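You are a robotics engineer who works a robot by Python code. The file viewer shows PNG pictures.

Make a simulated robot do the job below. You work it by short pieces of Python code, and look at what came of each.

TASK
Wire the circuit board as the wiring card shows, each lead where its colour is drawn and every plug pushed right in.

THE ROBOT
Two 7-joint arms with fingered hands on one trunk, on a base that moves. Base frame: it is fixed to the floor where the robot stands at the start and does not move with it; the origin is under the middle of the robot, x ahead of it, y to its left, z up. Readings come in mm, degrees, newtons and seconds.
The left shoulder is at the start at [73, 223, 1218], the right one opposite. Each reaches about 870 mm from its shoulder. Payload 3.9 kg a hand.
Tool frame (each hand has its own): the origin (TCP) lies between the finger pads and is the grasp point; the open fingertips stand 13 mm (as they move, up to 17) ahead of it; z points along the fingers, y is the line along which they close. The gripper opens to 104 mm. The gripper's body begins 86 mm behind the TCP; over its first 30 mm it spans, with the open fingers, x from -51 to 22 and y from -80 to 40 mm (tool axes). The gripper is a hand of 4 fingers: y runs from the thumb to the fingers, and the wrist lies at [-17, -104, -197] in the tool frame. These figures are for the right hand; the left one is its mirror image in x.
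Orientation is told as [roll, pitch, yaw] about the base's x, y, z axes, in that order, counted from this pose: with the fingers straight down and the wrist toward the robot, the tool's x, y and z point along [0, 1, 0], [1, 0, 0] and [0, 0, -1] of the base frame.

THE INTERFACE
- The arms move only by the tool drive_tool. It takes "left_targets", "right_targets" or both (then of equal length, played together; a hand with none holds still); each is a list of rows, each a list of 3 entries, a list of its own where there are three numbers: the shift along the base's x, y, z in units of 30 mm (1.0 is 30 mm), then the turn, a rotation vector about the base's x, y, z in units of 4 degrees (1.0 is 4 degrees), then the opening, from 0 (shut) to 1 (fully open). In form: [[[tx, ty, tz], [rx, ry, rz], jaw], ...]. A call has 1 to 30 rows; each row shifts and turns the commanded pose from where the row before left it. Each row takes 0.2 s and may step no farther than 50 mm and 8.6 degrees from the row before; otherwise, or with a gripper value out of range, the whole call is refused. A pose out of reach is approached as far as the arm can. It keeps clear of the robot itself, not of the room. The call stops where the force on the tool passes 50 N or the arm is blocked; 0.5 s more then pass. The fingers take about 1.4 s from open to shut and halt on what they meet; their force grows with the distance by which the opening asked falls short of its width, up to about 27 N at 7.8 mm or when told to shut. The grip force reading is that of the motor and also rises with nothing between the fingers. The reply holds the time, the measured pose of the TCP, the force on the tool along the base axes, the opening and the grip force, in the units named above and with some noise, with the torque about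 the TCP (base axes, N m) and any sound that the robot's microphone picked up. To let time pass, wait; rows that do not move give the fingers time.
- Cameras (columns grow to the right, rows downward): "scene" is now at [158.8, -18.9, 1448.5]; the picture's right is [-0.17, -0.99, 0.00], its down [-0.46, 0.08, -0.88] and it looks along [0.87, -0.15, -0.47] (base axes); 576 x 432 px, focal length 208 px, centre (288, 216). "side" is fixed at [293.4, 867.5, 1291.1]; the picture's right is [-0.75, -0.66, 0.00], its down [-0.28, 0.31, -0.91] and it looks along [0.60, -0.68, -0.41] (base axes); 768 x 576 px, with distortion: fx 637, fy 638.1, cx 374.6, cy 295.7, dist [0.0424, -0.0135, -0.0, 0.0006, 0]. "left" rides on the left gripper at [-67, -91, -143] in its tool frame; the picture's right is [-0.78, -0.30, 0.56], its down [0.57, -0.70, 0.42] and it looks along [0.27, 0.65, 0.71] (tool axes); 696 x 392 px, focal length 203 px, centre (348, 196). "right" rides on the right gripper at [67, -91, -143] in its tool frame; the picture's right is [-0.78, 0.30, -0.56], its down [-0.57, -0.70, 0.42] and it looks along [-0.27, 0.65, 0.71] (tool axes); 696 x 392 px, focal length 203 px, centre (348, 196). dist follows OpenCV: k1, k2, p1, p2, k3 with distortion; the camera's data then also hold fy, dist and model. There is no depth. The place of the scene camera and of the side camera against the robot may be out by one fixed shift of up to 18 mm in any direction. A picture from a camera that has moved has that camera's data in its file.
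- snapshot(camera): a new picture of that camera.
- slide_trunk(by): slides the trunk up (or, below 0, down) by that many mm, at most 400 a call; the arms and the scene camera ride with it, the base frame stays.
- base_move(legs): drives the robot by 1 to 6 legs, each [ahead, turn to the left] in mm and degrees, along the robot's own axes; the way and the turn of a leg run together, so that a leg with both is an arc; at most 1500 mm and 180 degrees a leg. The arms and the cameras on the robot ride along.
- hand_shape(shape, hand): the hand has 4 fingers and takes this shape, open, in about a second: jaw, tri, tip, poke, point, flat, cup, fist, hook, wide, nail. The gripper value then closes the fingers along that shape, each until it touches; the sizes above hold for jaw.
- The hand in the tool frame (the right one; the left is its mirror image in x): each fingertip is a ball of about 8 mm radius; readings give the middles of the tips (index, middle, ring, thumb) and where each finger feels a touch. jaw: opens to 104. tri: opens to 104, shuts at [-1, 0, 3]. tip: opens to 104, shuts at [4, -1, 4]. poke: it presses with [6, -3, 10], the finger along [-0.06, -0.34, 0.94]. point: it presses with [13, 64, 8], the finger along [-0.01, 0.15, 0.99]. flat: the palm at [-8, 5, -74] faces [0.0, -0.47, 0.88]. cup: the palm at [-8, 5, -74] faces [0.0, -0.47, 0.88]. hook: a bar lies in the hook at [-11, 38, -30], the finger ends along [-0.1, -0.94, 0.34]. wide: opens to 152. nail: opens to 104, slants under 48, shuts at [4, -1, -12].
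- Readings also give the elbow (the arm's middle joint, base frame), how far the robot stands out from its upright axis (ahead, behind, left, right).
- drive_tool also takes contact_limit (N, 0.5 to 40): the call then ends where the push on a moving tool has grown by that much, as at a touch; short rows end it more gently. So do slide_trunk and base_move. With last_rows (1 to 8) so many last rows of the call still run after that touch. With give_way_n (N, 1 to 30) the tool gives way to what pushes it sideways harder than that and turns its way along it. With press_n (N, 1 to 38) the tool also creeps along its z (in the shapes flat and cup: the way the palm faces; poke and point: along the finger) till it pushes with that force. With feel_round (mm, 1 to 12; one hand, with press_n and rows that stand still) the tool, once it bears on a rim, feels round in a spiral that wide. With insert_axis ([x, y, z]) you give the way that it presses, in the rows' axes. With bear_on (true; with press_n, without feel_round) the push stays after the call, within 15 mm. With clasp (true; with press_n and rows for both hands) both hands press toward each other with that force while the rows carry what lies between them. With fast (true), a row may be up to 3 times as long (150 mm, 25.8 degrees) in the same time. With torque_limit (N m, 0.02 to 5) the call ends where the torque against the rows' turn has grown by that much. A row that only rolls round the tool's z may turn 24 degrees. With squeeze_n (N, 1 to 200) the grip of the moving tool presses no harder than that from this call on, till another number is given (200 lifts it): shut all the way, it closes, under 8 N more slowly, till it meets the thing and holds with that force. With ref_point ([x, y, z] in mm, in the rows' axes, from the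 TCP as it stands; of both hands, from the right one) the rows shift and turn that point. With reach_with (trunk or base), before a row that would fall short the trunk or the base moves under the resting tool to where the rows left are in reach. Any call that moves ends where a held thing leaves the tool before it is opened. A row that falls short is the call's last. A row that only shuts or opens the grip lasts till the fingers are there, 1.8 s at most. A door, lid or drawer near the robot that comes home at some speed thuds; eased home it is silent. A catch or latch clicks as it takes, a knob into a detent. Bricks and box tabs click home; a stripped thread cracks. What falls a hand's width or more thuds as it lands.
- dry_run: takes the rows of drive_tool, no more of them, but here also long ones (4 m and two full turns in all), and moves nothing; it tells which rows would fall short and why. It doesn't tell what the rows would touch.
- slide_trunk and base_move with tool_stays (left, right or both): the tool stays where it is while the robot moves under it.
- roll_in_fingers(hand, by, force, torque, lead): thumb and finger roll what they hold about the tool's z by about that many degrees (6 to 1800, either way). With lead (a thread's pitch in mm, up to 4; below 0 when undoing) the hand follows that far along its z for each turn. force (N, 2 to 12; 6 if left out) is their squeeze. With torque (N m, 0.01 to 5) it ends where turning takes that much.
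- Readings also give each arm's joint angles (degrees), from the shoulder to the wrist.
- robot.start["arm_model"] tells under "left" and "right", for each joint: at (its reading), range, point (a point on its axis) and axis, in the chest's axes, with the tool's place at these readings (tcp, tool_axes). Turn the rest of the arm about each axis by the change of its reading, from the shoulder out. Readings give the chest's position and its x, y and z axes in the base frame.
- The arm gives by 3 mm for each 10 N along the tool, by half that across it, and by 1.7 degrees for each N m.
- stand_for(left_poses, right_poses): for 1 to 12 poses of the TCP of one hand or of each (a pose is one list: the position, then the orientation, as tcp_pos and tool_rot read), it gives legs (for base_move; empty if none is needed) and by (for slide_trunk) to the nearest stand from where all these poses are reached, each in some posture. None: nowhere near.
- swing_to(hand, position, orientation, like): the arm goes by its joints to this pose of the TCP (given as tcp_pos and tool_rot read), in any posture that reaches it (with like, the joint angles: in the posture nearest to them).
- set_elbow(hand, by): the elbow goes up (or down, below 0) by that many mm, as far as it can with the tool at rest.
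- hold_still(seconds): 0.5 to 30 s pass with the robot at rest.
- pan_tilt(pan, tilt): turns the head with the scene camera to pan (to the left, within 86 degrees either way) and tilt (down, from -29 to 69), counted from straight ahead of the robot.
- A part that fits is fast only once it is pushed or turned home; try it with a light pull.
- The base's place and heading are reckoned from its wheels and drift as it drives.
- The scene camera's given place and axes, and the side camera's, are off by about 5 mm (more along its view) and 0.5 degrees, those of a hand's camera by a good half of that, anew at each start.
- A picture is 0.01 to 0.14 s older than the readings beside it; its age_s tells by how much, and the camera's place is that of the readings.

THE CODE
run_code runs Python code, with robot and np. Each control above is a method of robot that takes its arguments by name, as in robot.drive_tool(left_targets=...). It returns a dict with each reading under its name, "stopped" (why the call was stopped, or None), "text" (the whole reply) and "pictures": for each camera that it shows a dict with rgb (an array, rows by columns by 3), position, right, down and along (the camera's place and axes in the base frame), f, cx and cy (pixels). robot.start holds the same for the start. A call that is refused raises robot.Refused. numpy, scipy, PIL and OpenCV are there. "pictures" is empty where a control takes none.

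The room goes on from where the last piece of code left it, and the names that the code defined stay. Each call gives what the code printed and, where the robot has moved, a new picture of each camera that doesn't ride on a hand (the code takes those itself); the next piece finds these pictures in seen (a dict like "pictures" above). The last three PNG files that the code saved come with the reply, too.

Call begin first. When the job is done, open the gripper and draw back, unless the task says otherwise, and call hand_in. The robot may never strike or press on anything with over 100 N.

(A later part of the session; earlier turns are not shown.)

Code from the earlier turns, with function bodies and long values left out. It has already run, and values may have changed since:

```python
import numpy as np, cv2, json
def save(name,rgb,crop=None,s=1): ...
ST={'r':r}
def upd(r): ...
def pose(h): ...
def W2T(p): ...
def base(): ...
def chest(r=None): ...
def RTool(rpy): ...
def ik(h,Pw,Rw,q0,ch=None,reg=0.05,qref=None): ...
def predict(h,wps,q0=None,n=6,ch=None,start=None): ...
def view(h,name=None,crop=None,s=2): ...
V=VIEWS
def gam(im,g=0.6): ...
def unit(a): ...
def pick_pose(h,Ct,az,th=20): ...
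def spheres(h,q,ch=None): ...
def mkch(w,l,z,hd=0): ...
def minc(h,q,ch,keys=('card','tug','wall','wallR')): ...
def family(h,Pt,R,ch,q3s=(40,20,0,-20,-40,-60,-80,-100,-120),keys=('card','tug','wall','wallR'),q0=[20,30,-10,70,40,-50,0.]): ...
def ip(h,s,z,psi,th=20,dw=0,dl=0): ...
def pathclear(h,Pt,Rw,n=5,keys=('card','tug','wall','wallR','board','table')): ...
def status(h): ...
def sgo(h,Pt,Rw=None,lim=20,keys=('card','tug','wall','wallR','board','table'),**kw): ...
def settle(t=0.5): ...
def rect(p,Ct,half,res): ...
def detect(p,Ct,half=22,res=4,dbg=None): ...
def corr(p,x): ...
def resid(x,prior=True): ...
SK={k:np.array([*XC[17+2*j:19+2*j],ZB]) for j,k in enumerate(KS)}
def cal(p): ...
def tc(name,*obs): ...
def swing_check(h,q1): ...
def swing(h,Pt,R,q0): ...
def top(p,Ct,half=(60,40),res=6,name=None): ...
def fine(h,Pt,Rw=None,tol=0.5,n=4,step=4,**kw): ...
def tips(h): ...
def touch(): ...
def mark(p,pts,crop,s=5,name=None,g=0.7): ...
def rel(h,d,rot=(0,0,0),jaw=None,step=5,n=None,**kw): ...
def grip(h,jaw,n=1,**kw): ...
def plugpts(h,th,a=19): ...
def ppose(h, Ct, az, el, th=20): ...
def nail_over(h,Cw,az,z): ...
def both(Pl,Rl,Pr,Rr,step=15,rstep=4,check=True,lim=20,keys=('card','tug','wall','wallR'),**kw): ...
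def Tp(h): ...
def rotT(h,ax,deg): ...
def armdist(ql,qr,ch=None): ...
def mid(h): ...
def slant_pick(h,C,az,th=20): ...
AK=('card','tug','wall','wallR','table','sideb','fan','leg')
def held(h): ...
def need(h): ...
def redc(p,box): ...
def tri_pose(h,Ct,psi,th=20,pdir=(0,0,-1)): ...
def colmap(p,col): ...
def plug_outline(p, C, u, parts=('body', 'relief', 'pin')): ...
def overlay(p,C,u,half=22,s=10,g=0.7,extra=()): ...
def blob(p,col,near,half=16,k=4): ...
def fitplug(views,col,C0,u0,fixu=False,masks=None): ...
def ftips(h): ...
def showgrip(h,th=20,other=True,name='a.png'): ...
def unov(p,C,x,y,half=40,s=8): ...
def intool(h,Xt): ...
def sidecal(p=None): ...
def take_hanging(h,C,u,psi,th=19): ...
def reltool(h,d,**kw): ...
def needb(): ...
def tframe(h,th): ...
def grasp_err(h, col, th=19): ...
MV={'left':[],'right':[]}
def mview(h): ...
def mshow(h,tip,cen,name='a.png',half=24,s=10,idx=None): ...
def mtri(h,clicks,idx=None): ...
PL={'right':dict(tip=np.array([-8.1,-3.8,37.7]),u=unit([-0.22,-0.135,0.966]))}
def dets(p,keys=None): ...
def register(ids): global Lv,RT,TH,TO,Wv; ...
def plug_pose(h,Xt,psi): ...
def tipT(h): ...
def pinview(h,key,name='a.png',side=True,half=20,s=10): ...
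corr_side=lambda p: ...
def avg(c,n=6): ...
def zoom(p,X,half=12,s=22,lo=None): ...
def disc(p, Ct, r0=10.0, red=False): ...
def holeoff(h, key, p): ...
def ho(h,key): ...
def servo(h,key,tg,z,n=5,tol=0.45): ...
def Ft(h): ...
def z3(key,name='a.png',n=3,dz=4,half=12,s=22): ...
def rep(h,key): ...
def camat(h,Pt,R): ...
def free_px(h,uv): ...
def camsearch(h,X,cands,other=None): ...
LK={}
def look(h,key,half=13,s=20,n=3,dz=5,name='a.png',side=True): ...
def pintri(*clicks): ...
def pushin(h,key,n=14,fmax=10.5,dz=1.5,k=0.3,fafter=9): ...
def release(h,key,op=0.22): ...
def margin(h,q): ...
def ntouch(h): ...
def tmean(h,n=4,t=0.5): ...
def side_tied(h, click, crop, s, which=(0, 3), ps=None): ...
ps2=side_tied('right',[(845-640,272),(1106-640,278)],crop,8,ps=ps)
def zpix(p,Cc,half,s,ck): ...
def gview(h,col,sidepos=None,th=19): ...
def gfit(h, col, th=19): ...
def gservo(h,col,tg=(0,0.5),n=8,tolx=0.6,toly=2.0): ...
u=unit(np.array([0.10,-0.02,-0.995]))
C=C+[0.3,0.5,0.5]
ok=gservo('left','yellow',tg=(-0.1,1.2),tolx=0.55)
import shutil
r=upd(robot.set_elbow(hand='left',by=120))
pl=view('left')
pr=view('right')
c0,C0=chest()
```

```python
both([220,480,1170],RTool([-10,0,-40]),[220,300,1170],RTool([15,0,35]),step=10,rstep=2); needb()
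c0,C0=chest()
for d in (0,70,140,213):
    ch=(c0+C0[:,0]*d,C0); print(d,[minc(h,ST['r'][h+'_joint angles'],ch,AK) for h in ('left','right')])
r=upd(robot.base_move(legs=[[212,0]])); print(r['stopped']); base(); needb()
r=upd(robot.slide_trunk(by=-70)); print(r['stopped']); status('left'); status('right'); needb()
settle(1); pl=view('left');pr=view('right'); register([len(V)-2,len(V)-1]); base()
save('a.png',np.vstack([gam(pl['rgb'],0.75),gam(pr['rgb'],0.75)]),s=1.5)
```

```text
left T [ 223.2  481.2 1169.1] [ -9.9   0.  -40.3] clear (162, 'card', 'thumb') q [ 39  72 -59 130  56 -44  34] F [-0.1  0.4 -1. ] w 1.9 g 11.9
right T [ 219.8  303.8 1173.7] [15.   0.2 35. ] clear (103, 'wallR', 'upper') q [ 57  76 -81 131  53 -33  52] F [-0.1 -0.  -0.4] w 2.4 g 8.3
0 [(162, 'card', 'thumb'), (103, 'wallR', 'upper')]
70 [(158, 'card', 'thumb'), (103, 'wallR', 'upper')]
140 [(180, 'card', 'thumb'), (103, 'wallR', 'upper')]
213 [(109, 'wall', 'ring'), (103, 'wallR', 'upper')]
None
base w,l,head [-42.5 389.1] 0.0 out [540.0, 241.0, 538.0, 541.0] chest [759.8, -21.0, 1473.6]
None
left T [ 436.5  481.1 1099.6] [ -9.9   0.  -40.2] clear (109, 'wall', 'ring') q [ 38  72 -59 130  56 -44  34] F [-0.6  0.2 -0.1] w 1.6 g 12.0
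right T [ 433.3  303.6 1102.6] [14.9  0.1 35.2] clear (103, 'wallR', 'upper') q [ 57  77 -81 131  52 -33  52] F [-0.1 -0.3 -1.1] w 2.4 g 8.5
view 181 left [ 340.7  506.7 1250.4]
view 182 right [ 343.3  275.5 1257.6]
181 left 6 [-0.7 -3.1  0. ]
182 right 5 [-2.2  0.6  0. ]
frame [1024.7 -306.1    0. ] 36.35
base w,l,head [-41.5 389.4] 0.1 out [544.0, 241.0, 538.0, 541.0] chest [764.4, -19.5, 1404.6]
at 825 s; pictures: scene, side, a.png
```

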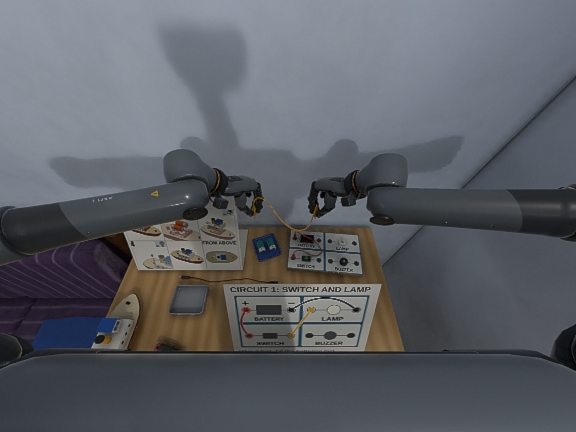

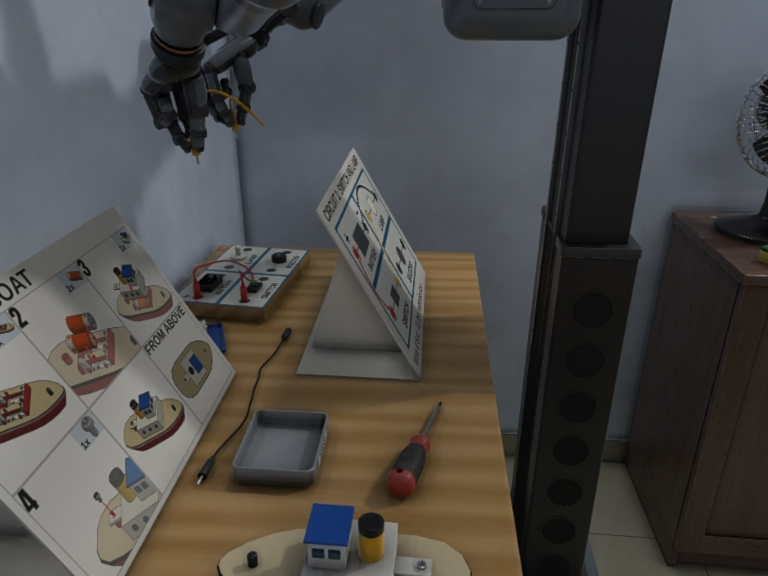

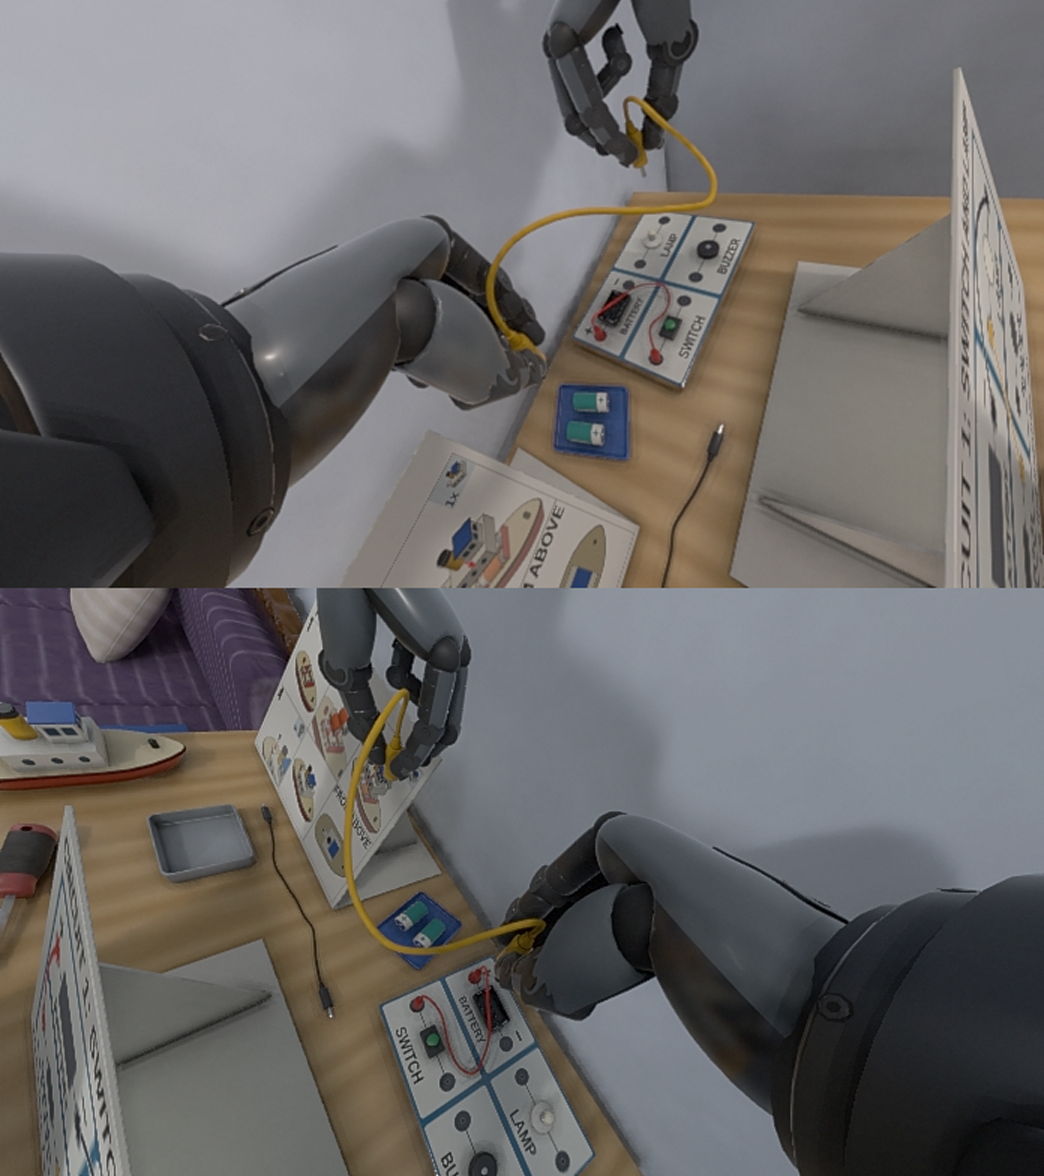

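```python
MV['left']=[];MV['right']=[]
both([440,470,1060],RTool([-10,0,-40]),[440,310,1060],RTool([15,0,35]),step=10,rstep=3); needb(); mview('left'); mview('right')
both([440,470,1060],RTool([-10,0,-70]),[440,310,1060],RTool([15,0,0]),step=10,rstep=3); needb(); mview('left'); mview('right')
both([440,470,1060],RTool([-10,0,-5]),[440,310,1060],RTool([15,0,68]),step=10,rstep=3); needb(); mview('left'); mview('right')
mshow('right',np.array([-9.,-1,33]),np.array([-1.5,-1.5,7]),'a.png',half=22,s=11)
mshow('left',np.array([7.,-2,33]),np.array([0.5,0.5,7]),'b.png',half=22,s=11)
```

```text
left T [ 442.2  471.  1058.8] [-10.    0.1 -40.1] clear (96, 'tug', 'ring') q [ 36  66 -62 125  50 -43  35] F [ 0.2 -0.3 -0.5] w 1.6 g 11.7
right T [ 442.2  308.5 1059.8] [14.9 -0.1 34.9] clear (103, 'wall', 'ring') q [ 52  71 -82 125  45 -31  54] F [ 0.1 -1.  -1.1] w 2.4 g 8.6
view 183 right [ 350.7  280.2 1214.3]
view 184 left [ 345.9  499.6 1213.4]
left T [ 438.1  469.3 1062.4] [-10.   -0.5 -70.1] clear (58, 'wall', 'housing') q [ 47  64 -63 116  89 -46 -15] F [-0.1  0.3 -0.2] w 1.8 g 11.9
right T [ 438.8  311.  1060.7] [15.   0.   0.3] clear (122, 'wall', 'index') q [ 36  63 -72 130  14 -60  95] F [-0.4  0.8  0.4] w 1.9 g 8.0
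view 185 right [ 348.   339.  1215.6]
view 186 left [ 366.8  540.6 1212.4]
left T [ 442.4  470.4 1059.7] [-10.1   0.4  -5.2] clear (93, 'tug', 'ring') q [ 26  56 -59 129  17 -65  77] F [-0.6  0.5 -0.5] w 1.7 g 12.1
right T [ 439.4  312.  1060.5] [14.8 -0.1 67.8] clear (49, 'wall', 'housing') q [ 68  66 -86 113 106 -35 -17] F [ 0.5  0.6 -0.4] w 1.6 g 8.5
view 187 right [ 380.8  236.9 1214.6]
view 188 left [ 348.5  437.  1211.3]
at 837 s; pictures: scene, side, a.png, b.png
```

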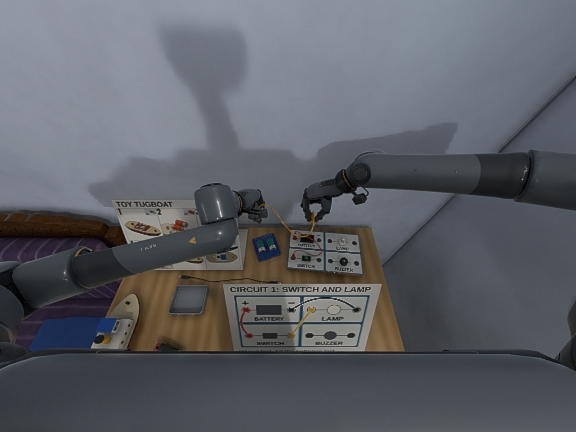

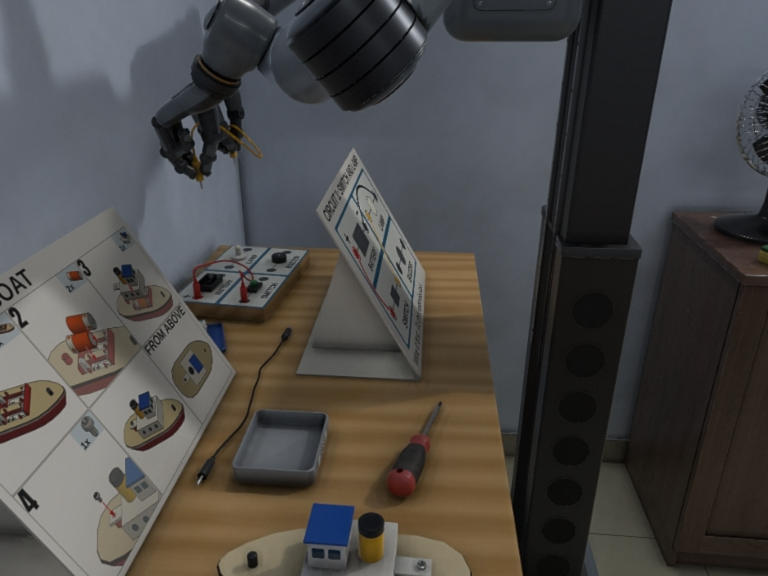

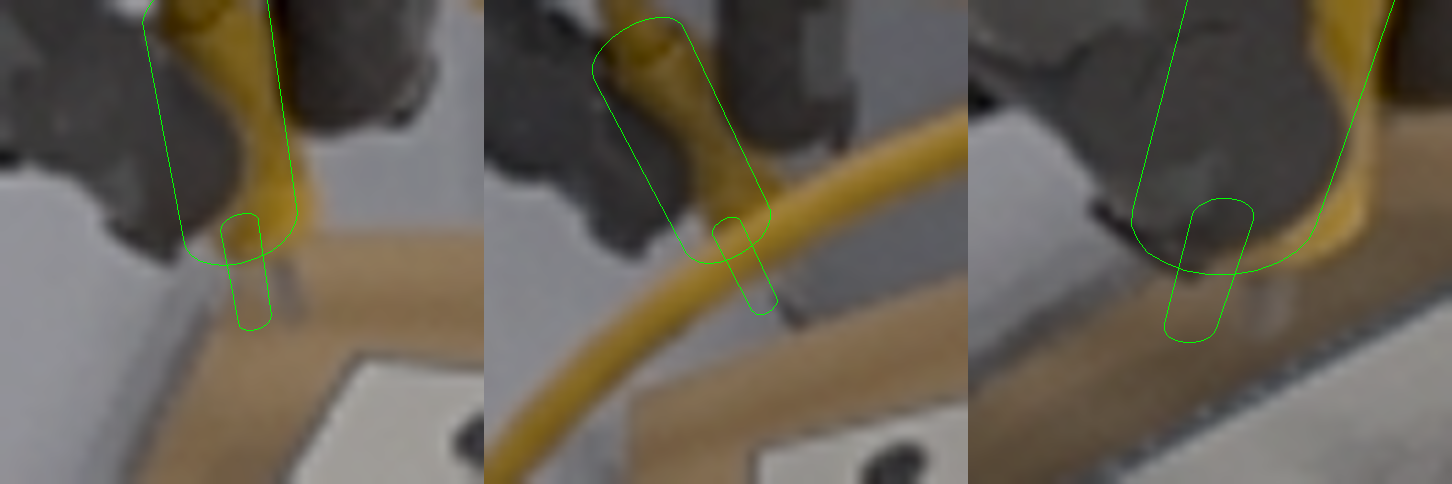

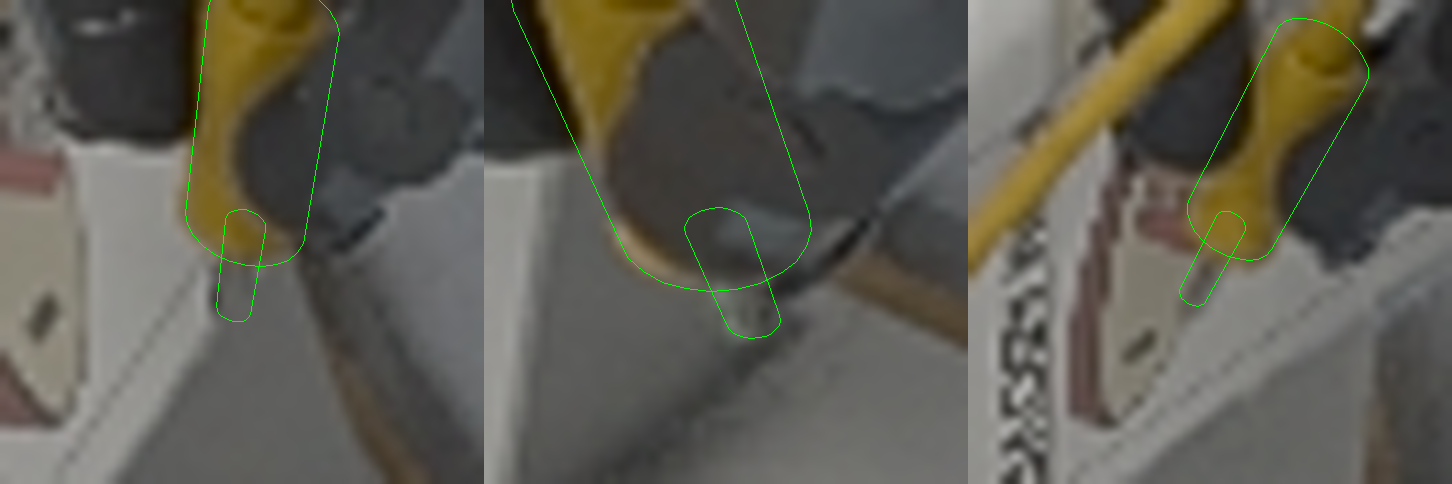

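```python
tr=mtri('right',[(289,315),(792,315),(1268,325)])
tl=mtri('left',[(229,310),(745,320),(1191,297)])
mshow('right',tr,np.array([-0.7,-2.0,7]),'a.png',half=30,s=8)
mshow('left',tl,np.array([0.5,0.3,7]),'b.png',half=30,s=8)
```

```text
[-5.8 -4.8 33.3] [0.8, 1.1, 0.7]
[ 6.3 -2.2 32.8] [0.1, 0.2, 0.2]
at 837 s; pictures: a.png, b.png
```

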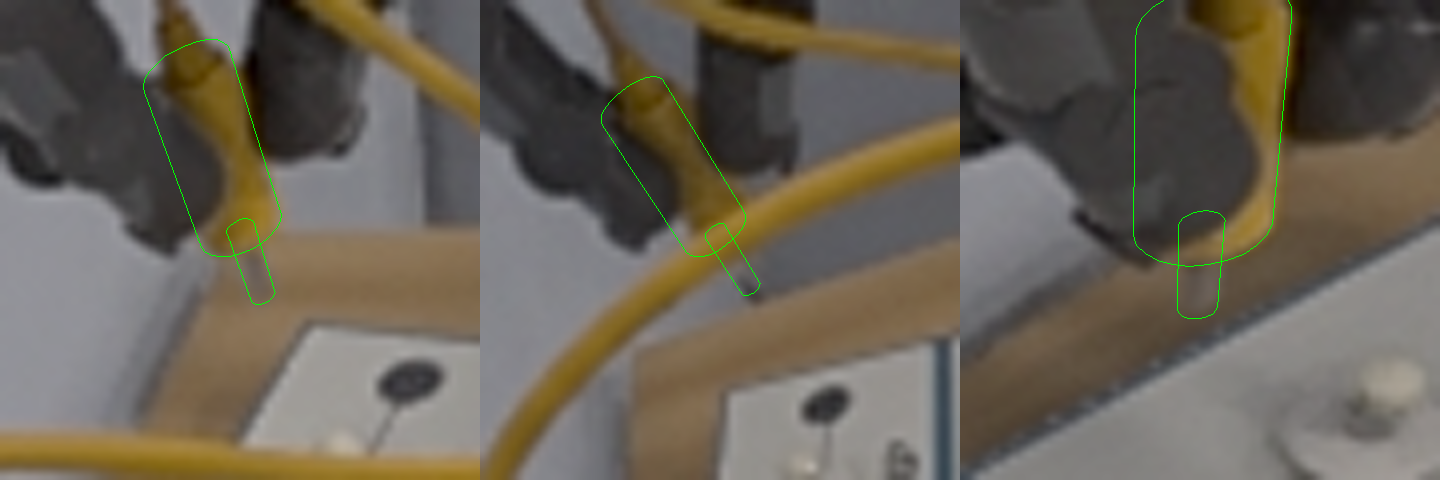

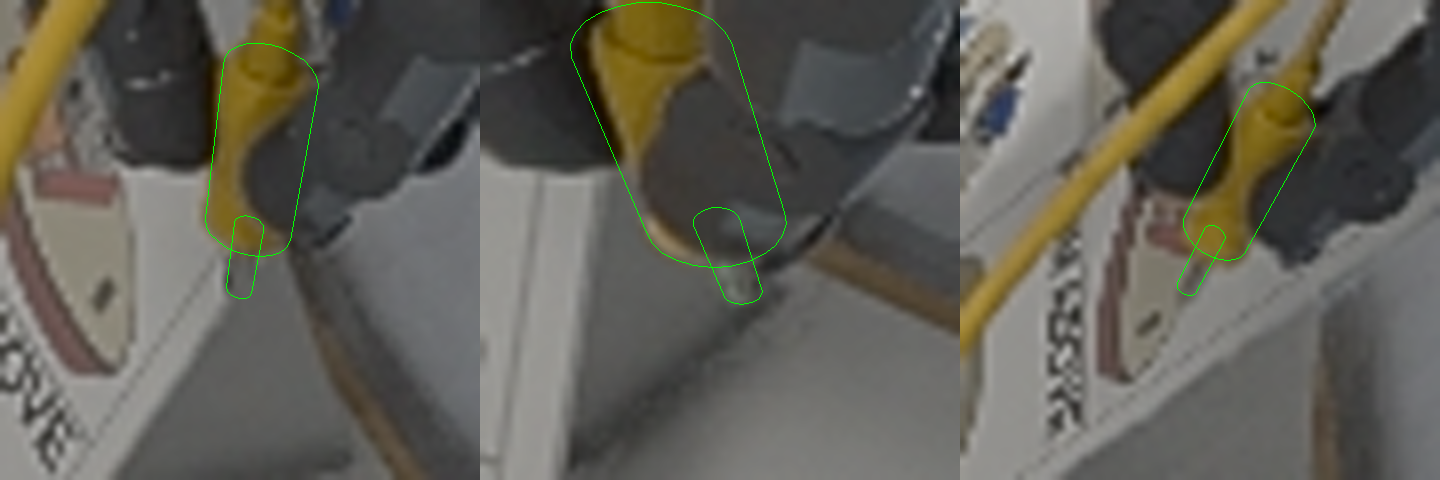

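```python
PL['right']={'tip':tr,'u':unit(tr-np.array([-0.7,-2.0,7]))}; PL['left']={'tip':tl,'u':unit(tl-np.array([0.5,0.3,7]))}
for h,key,psis in (('right','lampL',(10,20,30,40,50,60,70,80)),('left','swR',(-40,-50,-60,-70,-80,-90))):
    for psi in psis:
        Pt,R=plug_pose(h,SK[key]+[0,0,-15],psi)
        f=family(h,Pt,R,chest(),q3s=(-50,-60,-70,-80,-90,-100),q0=[28,25,-60,58,60,-17,0])
        print(h,psi,[(int(q[2]),int(q[3]),int(q[4]),int(q[5]),c[0],c[1][:2]) for q,c in f])
```

```text
right 10 [(-50, 73, 6, -16, 13, 'ca'), (-60, 70, -7, -12, 24, 'ca'), (-70, 66, -28, -9, 34, 'ca'), (-80, 63, -51, -8, 43, 'ca'), (-90, 62, -61, -9, 51, 'ca'), (-100, 62, -64, -12, 57, 'ca')]
right 20 [(-50, 74, 35, -16, 31, 'ca'), (-60, 73, 24, -10, 41, 'ca'), (-70, 66, -8, -2, 49, 'ca')]
right 30 [(-50, 74, 64, -19, 52, 'ca'), (-60, 74, 65, -14, 52, 'wa'), (-70, 74, 61, -8, 52, 'wa'), (-80, 71, 42, -1, 52, 'wa'), (-100, 73, 125, 4, 52, 'wa')]
right 40 [(-50, 69, 87, -26, 47, 'wa'), (-60, 69, 96, -21, 47, 'wa'), (-70, 69, 107, -16, 47, 'wa'), (-80, 67, 126, -13, 47, 'wa'), (-90, 62, 154, -14, 47, 'wa')]
right 50 [(-50, 61, 100, -35, 43, 'wa'), (-60, 61, 111, -31, 43, 'wa'), (-70, 59, 124, -28, 43, 'wa'), (-80, 57, 140, -26, 43, 'wa'), (-90, 53, 157, -26, 43, 'wa')]
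right 60 [(-50, 51, 106, -45, 41, 'wa'), (-60, 50, 118, -42, 41, 'wa'), (-70, 48, 130, -39, 41, 'wa'), (-80, 46, 143, -38, 41, 'wa'), (-90, 43, 156, -38, 41, 'wa')]
right 70 [(-50, 36, 110, -56, 40, 'wa'), (-60, 35, 121, -53, 40, 'wa'), (-70, 32, 132, -52, 40, 'wa'), (-80, 29, 144, -52, 40, 'wa'), (-90, 24, 156, -53, 40, 'wa')]
right 80 []
left -40 [(-50, 63, 15, -28, -30, 'ca'), (-60, 63, 14, -24, -23, 'ca'), (-70, 63, 10, -21, -13, 'ca'), (-80, 62, 4, -18, -2, 'ca'), (-90, 60, -4, -14, 10, 'ca'), (-100, 57, -18, -12, 22, 'ca')]
left -50 [(-50, 63, 33, -31, -17, 'ca'), (-60, 63, 35, -27, -9, 'ca'), (-70, 64, 34, -22, 2, 'ca'), (-80, 63, 31, -17, 14, 'ca'), (-90, 62, 22, -11, 25, 'ca'), (-100, 56, -2, -4, 36, 'ca')]
left -60 [(-50, 60, 48, -36, 1, 'ca'), (-60, 61, 54, -30, 10, 'ca'), (-70, 62, 58, -25, 22, 'ca'), (-80, 62, 61, -19, 35, 'ca'), (-90, 62, 61, -13, 47, 'ca'), (-100, 62, 56, -6, 55, 'ca')]
left -70 [(-50, 54, 62, -41, 20, 'ca'), (-60, 55, 70, -36, 30, 'ca'), (-70, 56, 78, -30, 43, 'ca'), (-80, 56, 88, -24, 57, 'ca'), (-90, 56, 101, -19, 69, 'ca'), (-100, 54, 122, -15, 69, 'ca')]
left -80 [(-50, 43, 73, -46, 45, 'ca'), (-60, 44, 83, -42, 54, 'ca'), (-70, 44, 95, -38, 64, 'ca'), (-80, 44, 108, -33, 76, 'ca'), (-90, 41, 124, -30, 81, 'tu'), (-100, 37, 143, -29, 81, 'tu')]
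left -90 []
at 837 s; pictures: none, as the robot has not moved
```

```python
psiR=44
Pt,R=plug_pose('right',SK['lampL']+[0,0,-15],psiR); qR=family('right',Pt,R,chest(),q3s=(-50,-60),q0=[28,25,-60,58,60,-17,0])[-1][0]
cands=[([w,l,z],[ro,pi,ya]) for w in (420,450,480) for l in (330,360,390) for z in (905,) for ro in (10,-10,-25) for pi in (-20,0) for ya in (-40,-55,-70)]
for o in camsearch('left',SK['lampL'],cands,qR)[:10]: print(o)
wr=[plug_pose('right',SK['lampL']+[-20,20,170],psiR)]+[plug_pose('right',SK['lampL']+[0,0,dz],psiR) for dz in (80,20,-15)]
predict('right',wr)
```

```text
(290, 312, [480, 330, 905], [10, 0, -40], array([-153.,  119.,  245.]), array([421., 159.]), (81, 'card', 'cam'), 74, array([ 41.,  25., -83.,  86.,   8., -49.,  53.]))
(293, 325, [480, 360, 905], [10, 0, -40], array([-153.,  149.,  245.]), array([427., 140.]), (81, 'card', 'cam'), 100, array([ 40.,  30., -82.,  89.,   8., -47.,  52.]))
(297, 340, [480, 390, 905], [10, 0, -40], array([-153.,  179.,  245.]), array([432., 121.]), (81, 'card', 'cam'), 127, array([ 38.,  34., -81.,  92.,   8., -46.,  51.]))
(312, 326, [480, 330, 905], [10, 0, -55], array([-150.,  153.,  245.]), array([400., 165.]), (81, 'wall', 'ring'), 75, array([ 45.,  28., -85.,  87.,  17., -38.,  38.]))
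(312, 328, [450, 330, 905], [10, 0, -40], array([-183.,  119.,  245.]), array([403., 159.]), (52, 'card', 'cam'), 86, array([ 39.,  26., -84.,  91.,   5., -52.,  55.]))
(321, 333, [480, 330, 905], [-10, 0, -40], array([-121.,  157.,  268.]), array([405., 185.]), (65, 'wall', 'ring'), 82, array([ 41.,  29., -78.,  86.,  32., -34.,  43.]))
(316, 340, [450, 360, 905], [10, 0, -40], array([-183.,  149.,  245.]), array([409., 142.]), (52, 'card', 'cam'), 110, array([ 37.,  31., -83.,  94.,   4., -50.,  54.]))
(322, 341, [480, 360, 905], [10, 0, -55], array([-150.,  183.,  245.]), array([401., 148.]), (81, 'wall', 'ring'), 100, array([ 44.,  33., -85.,  90.,  17., -36.,  37.]))
(319, 354, [450, 390, 905], [10, 0, -40], array([-183.,  179.,  245.]), array([414., 124.]), (52, 'card', 'cam'), 136, array([ 36.,  36., -82.,  97.,   4., -48.,  53.]))
(336, 342, [480, 330, 905], [-10, 0, -55], array([-109.,  182.,  268.]), array([384., 186.]), (39, 'wall', 'housing'), 79, array([ 44.,  28., -75.,  83.,  55., -34.,  11.]))
-> [483.46 223.29 993.71] err 0.1 q [ 54.  73. -89. 110.  74. -12.  11.] {'wall': (55, 'housing')}
-> [503.46 203.29 903.71] err 0.1 q [ 45.  60. -81.  91. 102. -14. -24.] {'wall': (45, 'ring')}
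-> [503.46 203.29 843.71] err 0.0 q [ 37.  50. -73.  77. 108. -19. -40.] {'board': (61, 'thumb'), 'wall': (45, 'ring')}
-> [503.46 203.29 808.71] err 0.0 q [ 34.  43. -66.  66. 112. -23. -51.] {'table': (57, 'thumb'), 'board': (26, 'thumb'), 'wall': (45, 'ring')}
at 837 s; pictures: none, as the robot has not moved
```

```python
r=upd(robot.set_elbow(hand='right',by=-110)); status('right'); needb()
predict('right',wr)
Rl=RTool([5,0,-45])
predict('left',[([460,400,1020],Rl),([475,370,950],Rl),([480,350,910],Rl)])
```

```text
right T [ 440.2  310.7 1059.5] [14.8 -0.1 67.6] clear (48, 'wall', 'housing') q [ 37  57 -50 113  87 -56 -14] F [-0.  -1.6 -0.4] w 1.6 g 8.5
-> [483.46 223.29 993.71] err 0.0 q [ 22.  62. -47. 109.  72. -35.  -4.] {'wall': (54, 'housing')}
-> [503.46 203.29 903.71] err 0.0 q [ 24.  52. -51.  90.  82. -31. -23.] {'wall': (45, 'ring')}
-> [503.46 203.29 843.71] err 0.0 q [ 24.  44. -51.  76.  88. -30. -36.] {'board': (61, 'thumb'), 'wall': (45, 'ring')}
-> [503.46 203.29 808.71] err 0.0 q [ 25.  37. -49.  66.  93. -31. -46.] {'card': (74, 'fore'), 'table': (57, 'thumb'), 'board': (26, 'thumb'), 'wall': (45, 'ring')}
-> [460, 400, 1020] err 0.0 q [ 43.  48. -74. 115.  26. -52.  41.] {}
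-> [475, 370, 950] err 0.0 q [ 41.  37. -77. 100.  20. -46.  42.] {}
-> [480, 350, 910] err 0.0 q [ 40.  30. -79.  89.  17. -42.  42.] {'wall': (78, 'ring')}
at 839 s; pictures: scene, side
```

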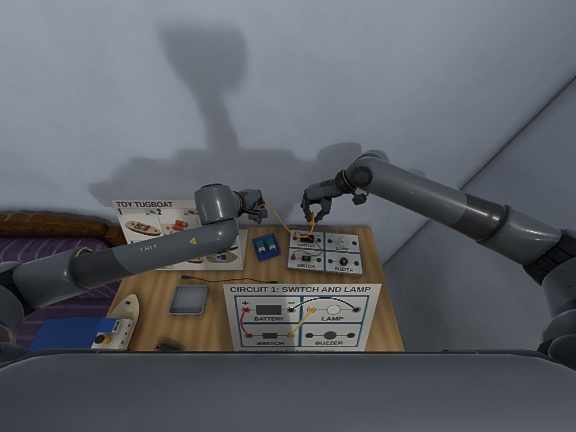

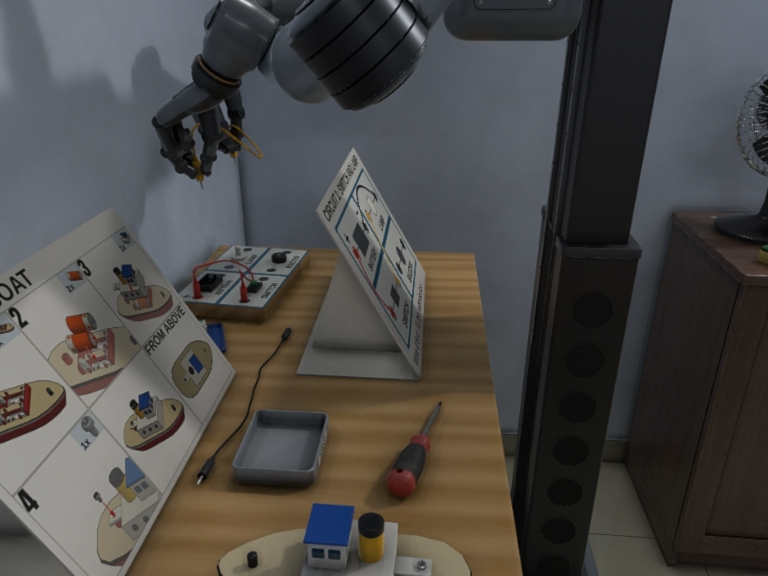

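```python
both([460,400,1020],Rl,*wr[0],step=9,rstep=3); needb()
both([475,370,950],Rl,*wr[1],step=9,rstep=3); needb()
both([480,350,910],Rl,*wr[2],step=7,rstep=3); needb()
print(armdist(ST['r']['left_joint angles'],ST['r']['right_joint angles']))
look('right','lampL',half=22,s=12,dz=14,name='b.png')
save('a.png',np.vstack([gam(LK['c'][0][0]['rgb'],0.75),gam(LK['c'][1][0]['rgb'],0.75)]),s=1.5)
```

```text
left T [ 457.8  401.4 1018.9] [  5.1  -0.3 -44.8] clear (101, 'wall', 'ring') q [ 42  48 -74 116  25 -52  42] F [ 0.4 -0.   0.4] w 1.7 g 11.8
right T [484.9 221.7 993.5] [11.2 -5.9 43.9] clear (64, 'wall', 'ring') q [ 23  62 -47 109  73 -35  -4] F [ 0.4 -0.   0.1] w 0.0 g 8.3
left T [473.8 367.8 948.1] [  4.7   0.1 -45.4] clear (84, 'wall', 'ring') q [ 41  37 -77  99  20 -46  41] F [-0.6  0.1  0.4] w 1.8 g 12.3
right T [503.3 203.  904.7] [11.  -5.7 44.2] clear (46, 'wall', 'ring') q [ 24  52 -51  90  82 -32 -22] F [-0.1  0.2 -0.6] w 1.9 g 8.4
left T [480.  350.4 910.5] [  5.   -0.1 -44.9] clear (79, 'wall', 'ring') q [ 40  30 -79  90  17 -42  42] F [-0.3  0.8 -0.1] w 1.8 g 11.7
right T [504.3 204.8 842.6] [10.8 -6.  43.7] clear (45, 'wall', 'ring') q [ 24  43 -51  77  87 -29 -35] F [-0.7  0.6  0.6] w 1.9 g 8.6
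(83, 'index', 'index')
left off [ 1.7 -0.7  0. ] 48
right off [0.2 0.7 0. ] 69
tip-sock [ 1.   1.6 18.9] F [-0.1  0.1 -0.4] g 8.4 w 1.9 [[4.3, 1.9, 2.9], [-6.7, 0.5, 3.2], None, [0.1, -5.6, 3.8]]
at 848 s; pictures: scene, side, b.png, a.png
```

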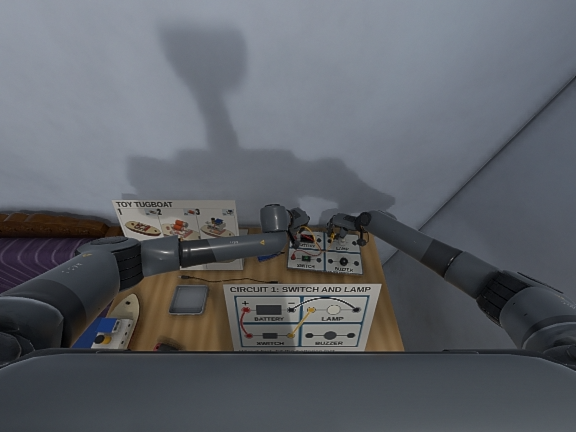

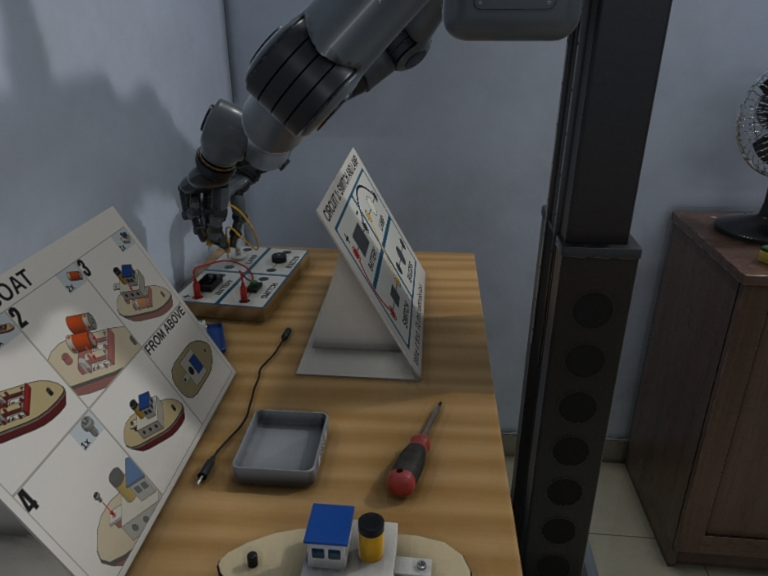

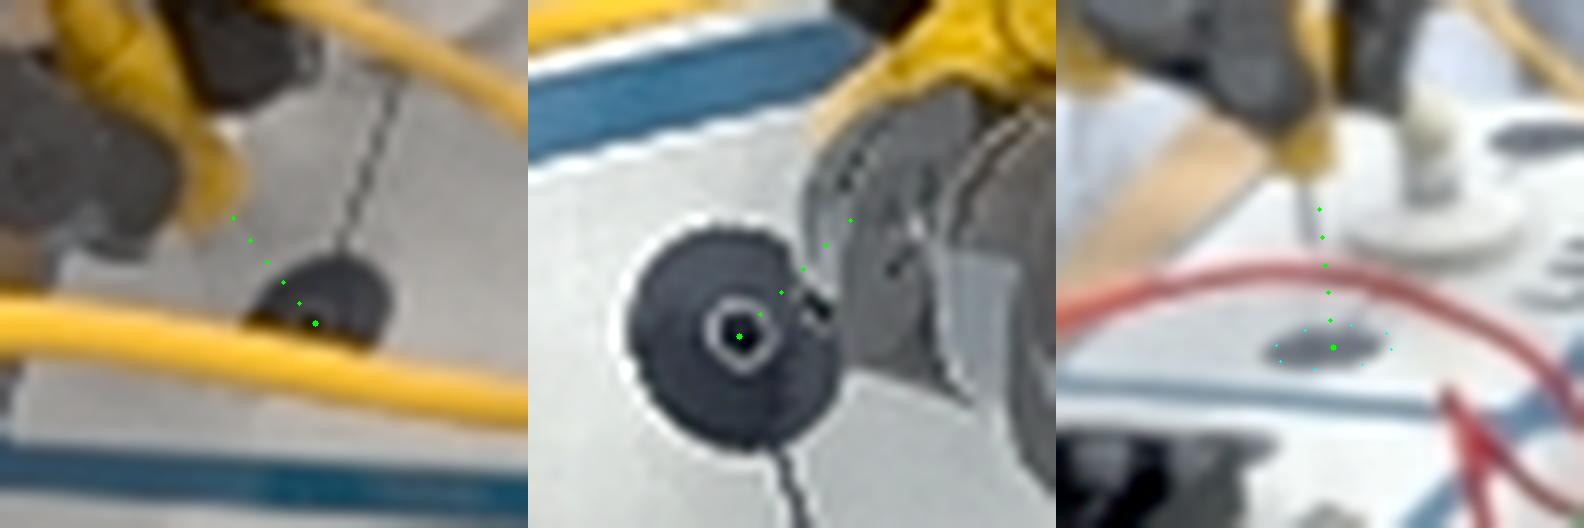

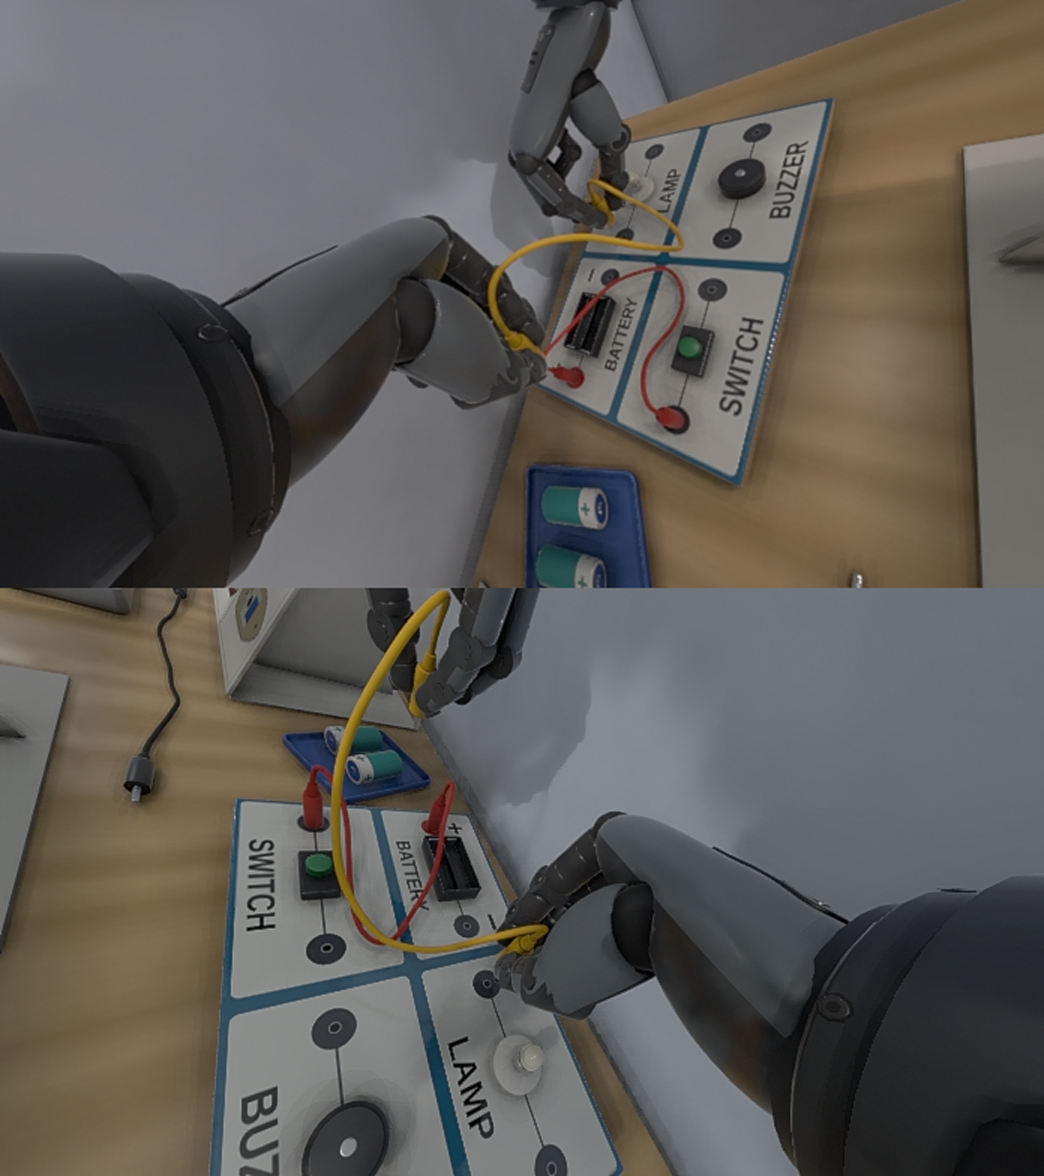

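```python
LK['soff']=np.array([1.1,0,4.6])
rel('right',[-0.3,-1.0,-13],step=3); rel('left',[0,8,10],step=4)
look('right','lampL'); needb()
```

```text
left off [ 1.7 -0.7  0. ] 39
right off [0.7 0.1 0. ] 46
tip-sock [ 0.4 -0.1  5.9] F [-0.1 -0.2  0.3] g 8.6 w 1.9 [[3.8, 1.5, 3.1], [-7.1, 1.4, 3.9], None, [-0.6, -5.8, 3.3]]
at 851 s; pictures: scene, side, a.png
```

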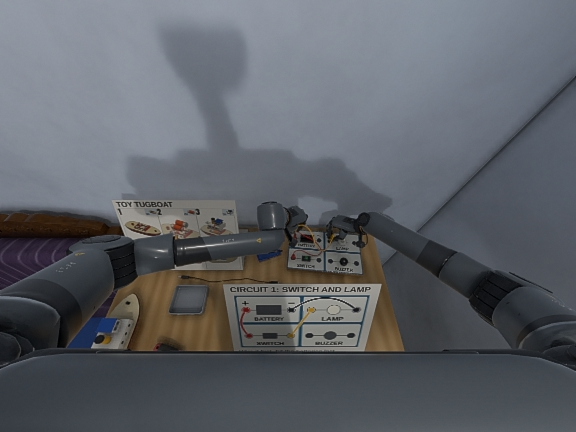

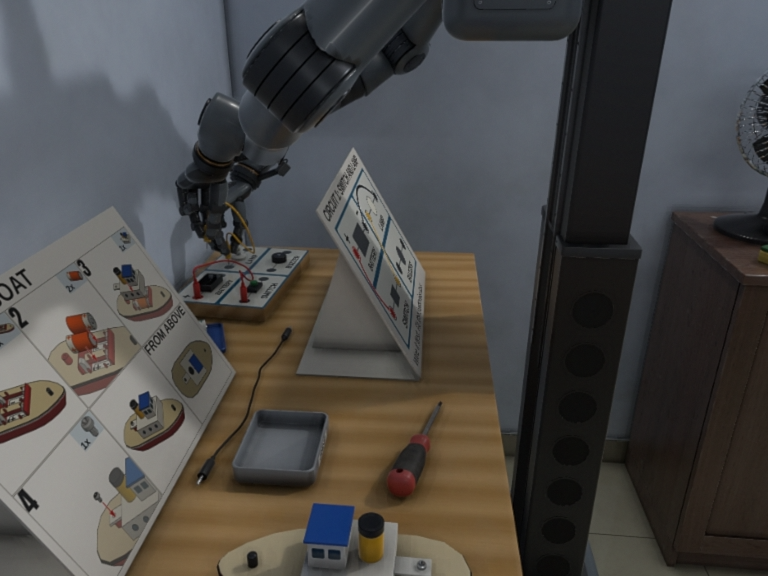

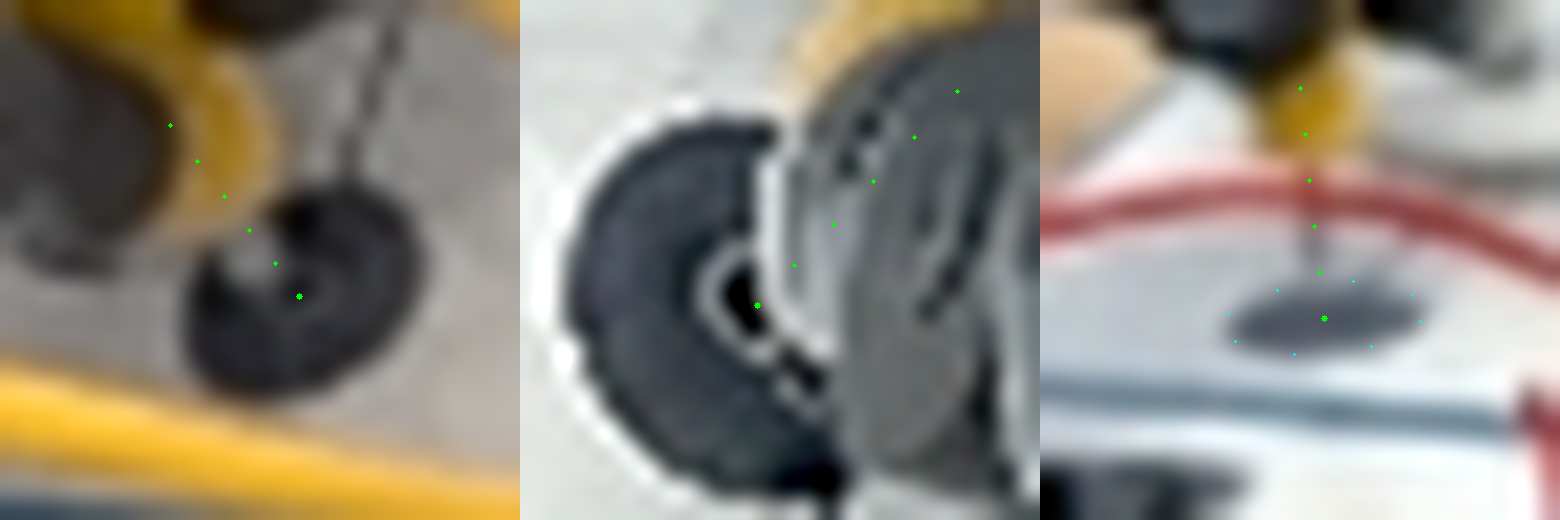

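```python
pintri((252,272),None,(1321,262)); print('body end'); pintri((203,190),None,(1309,150))
```

```text
pin-hole [-0.4  2.2  7.3] [0.7, 0.7]
body end
pin-hole [-0.9  2.2 19.3] [0.1, 0.1]
at 851 s; pictures: none, as the robot has not moved
```

```python
rel('right',[-0.1,-0.9,-4.5],step=1,contact_limit=2); look('right','lampL')
```

```text
left off [ 1.7 -0.8  0. ] 38
right off [0.1 0.2 0. ] 44
tip-sock [-0.5 -0.7  2.1] F [ 0.2  0.2 -0.4] g 8.4 w 1.9 [[4.4, 2.2, 2.8], [-6.6, 0.6, 4.3], None, [0.2, -6.4, 2.6]]
at 852 s; pictures: scene, side, a.png
```

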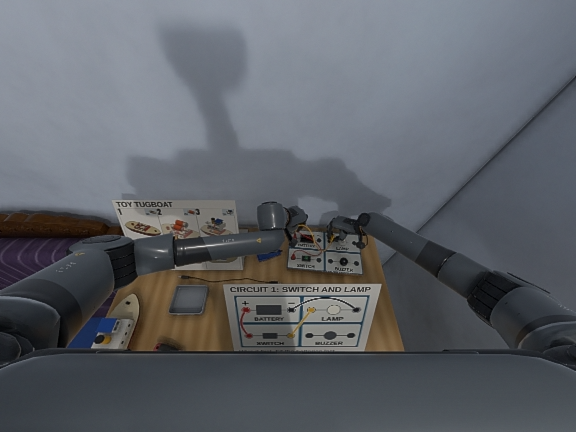

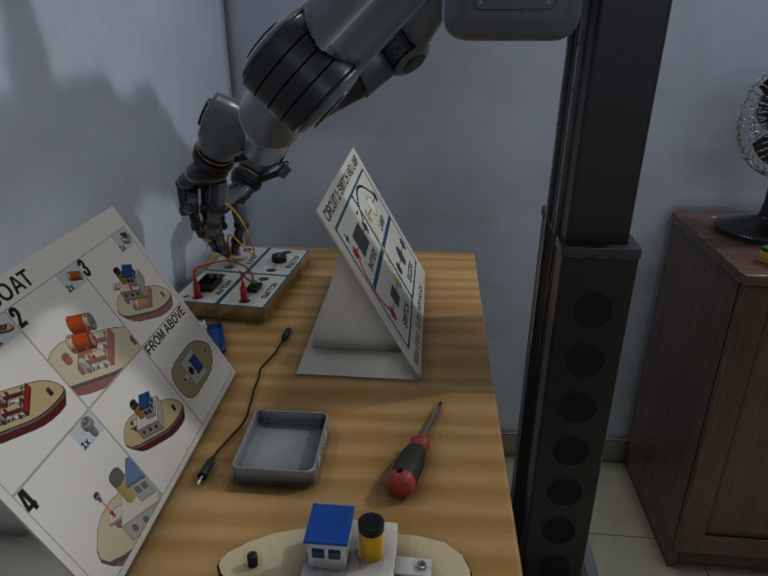

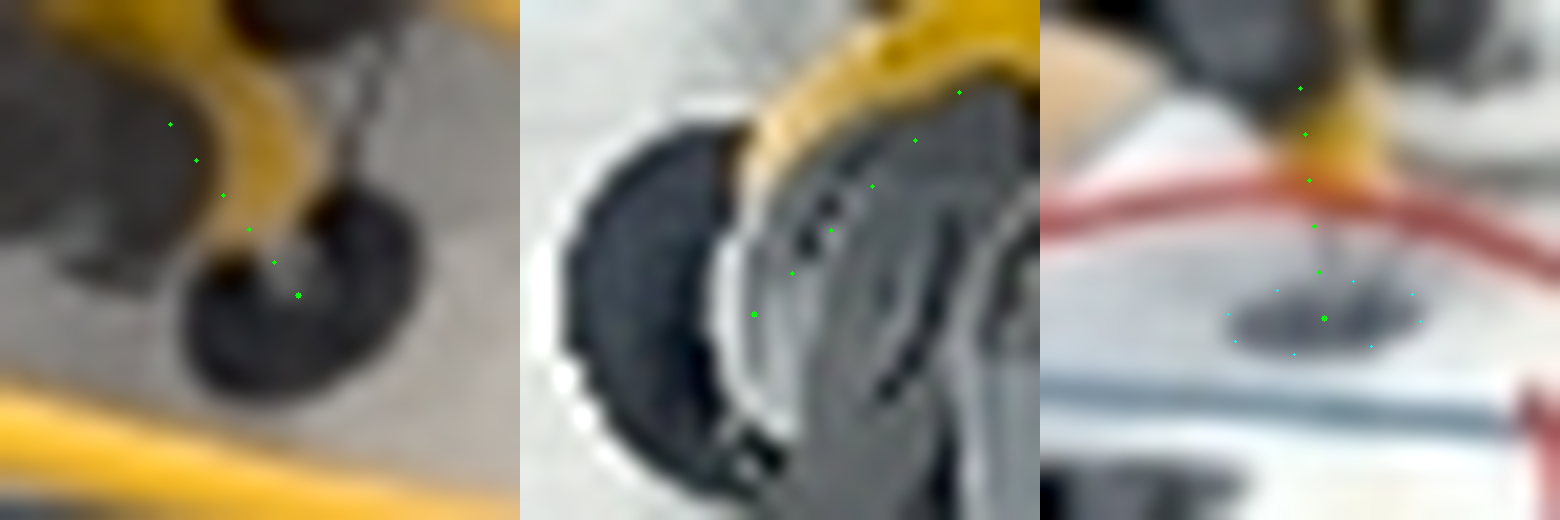

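```python
rel('right',[0.9,0.3,-1.0],step=0.7,contact_limit=2); rep('right','lampL')
rel('right',[0,0,-6],step=0.6,contact_limit=2); look('right','lampL')
```

```text
tip-sock [ 0.3 -1.  -0.8] F [0.  0.9 0.4] g 8.1 w 1.9 [[4.1, 2.5, 2.7], [-7.0, 1.0, 3.9], None, [0.4, -5.9, 2.8]]
  stop: stopped in row 10 (right hand): the force on the tool changed by as much as was asked; the commanded pose now 
left off [ 1.8 -1.   0. ] 39
right off [1.6 0.1 0. ] 37
tip-sock [ 0.5 -0.8 -5.1] F [-0.3  0.3  1.1] g 8.5 w 0.8 [[3.6, 3.6, 4.0], [-6.6, 1.4, 3.6], None, [-0.5, -5.8, 3.2]]
at 856 s; pictures: scene, side, a.png
```

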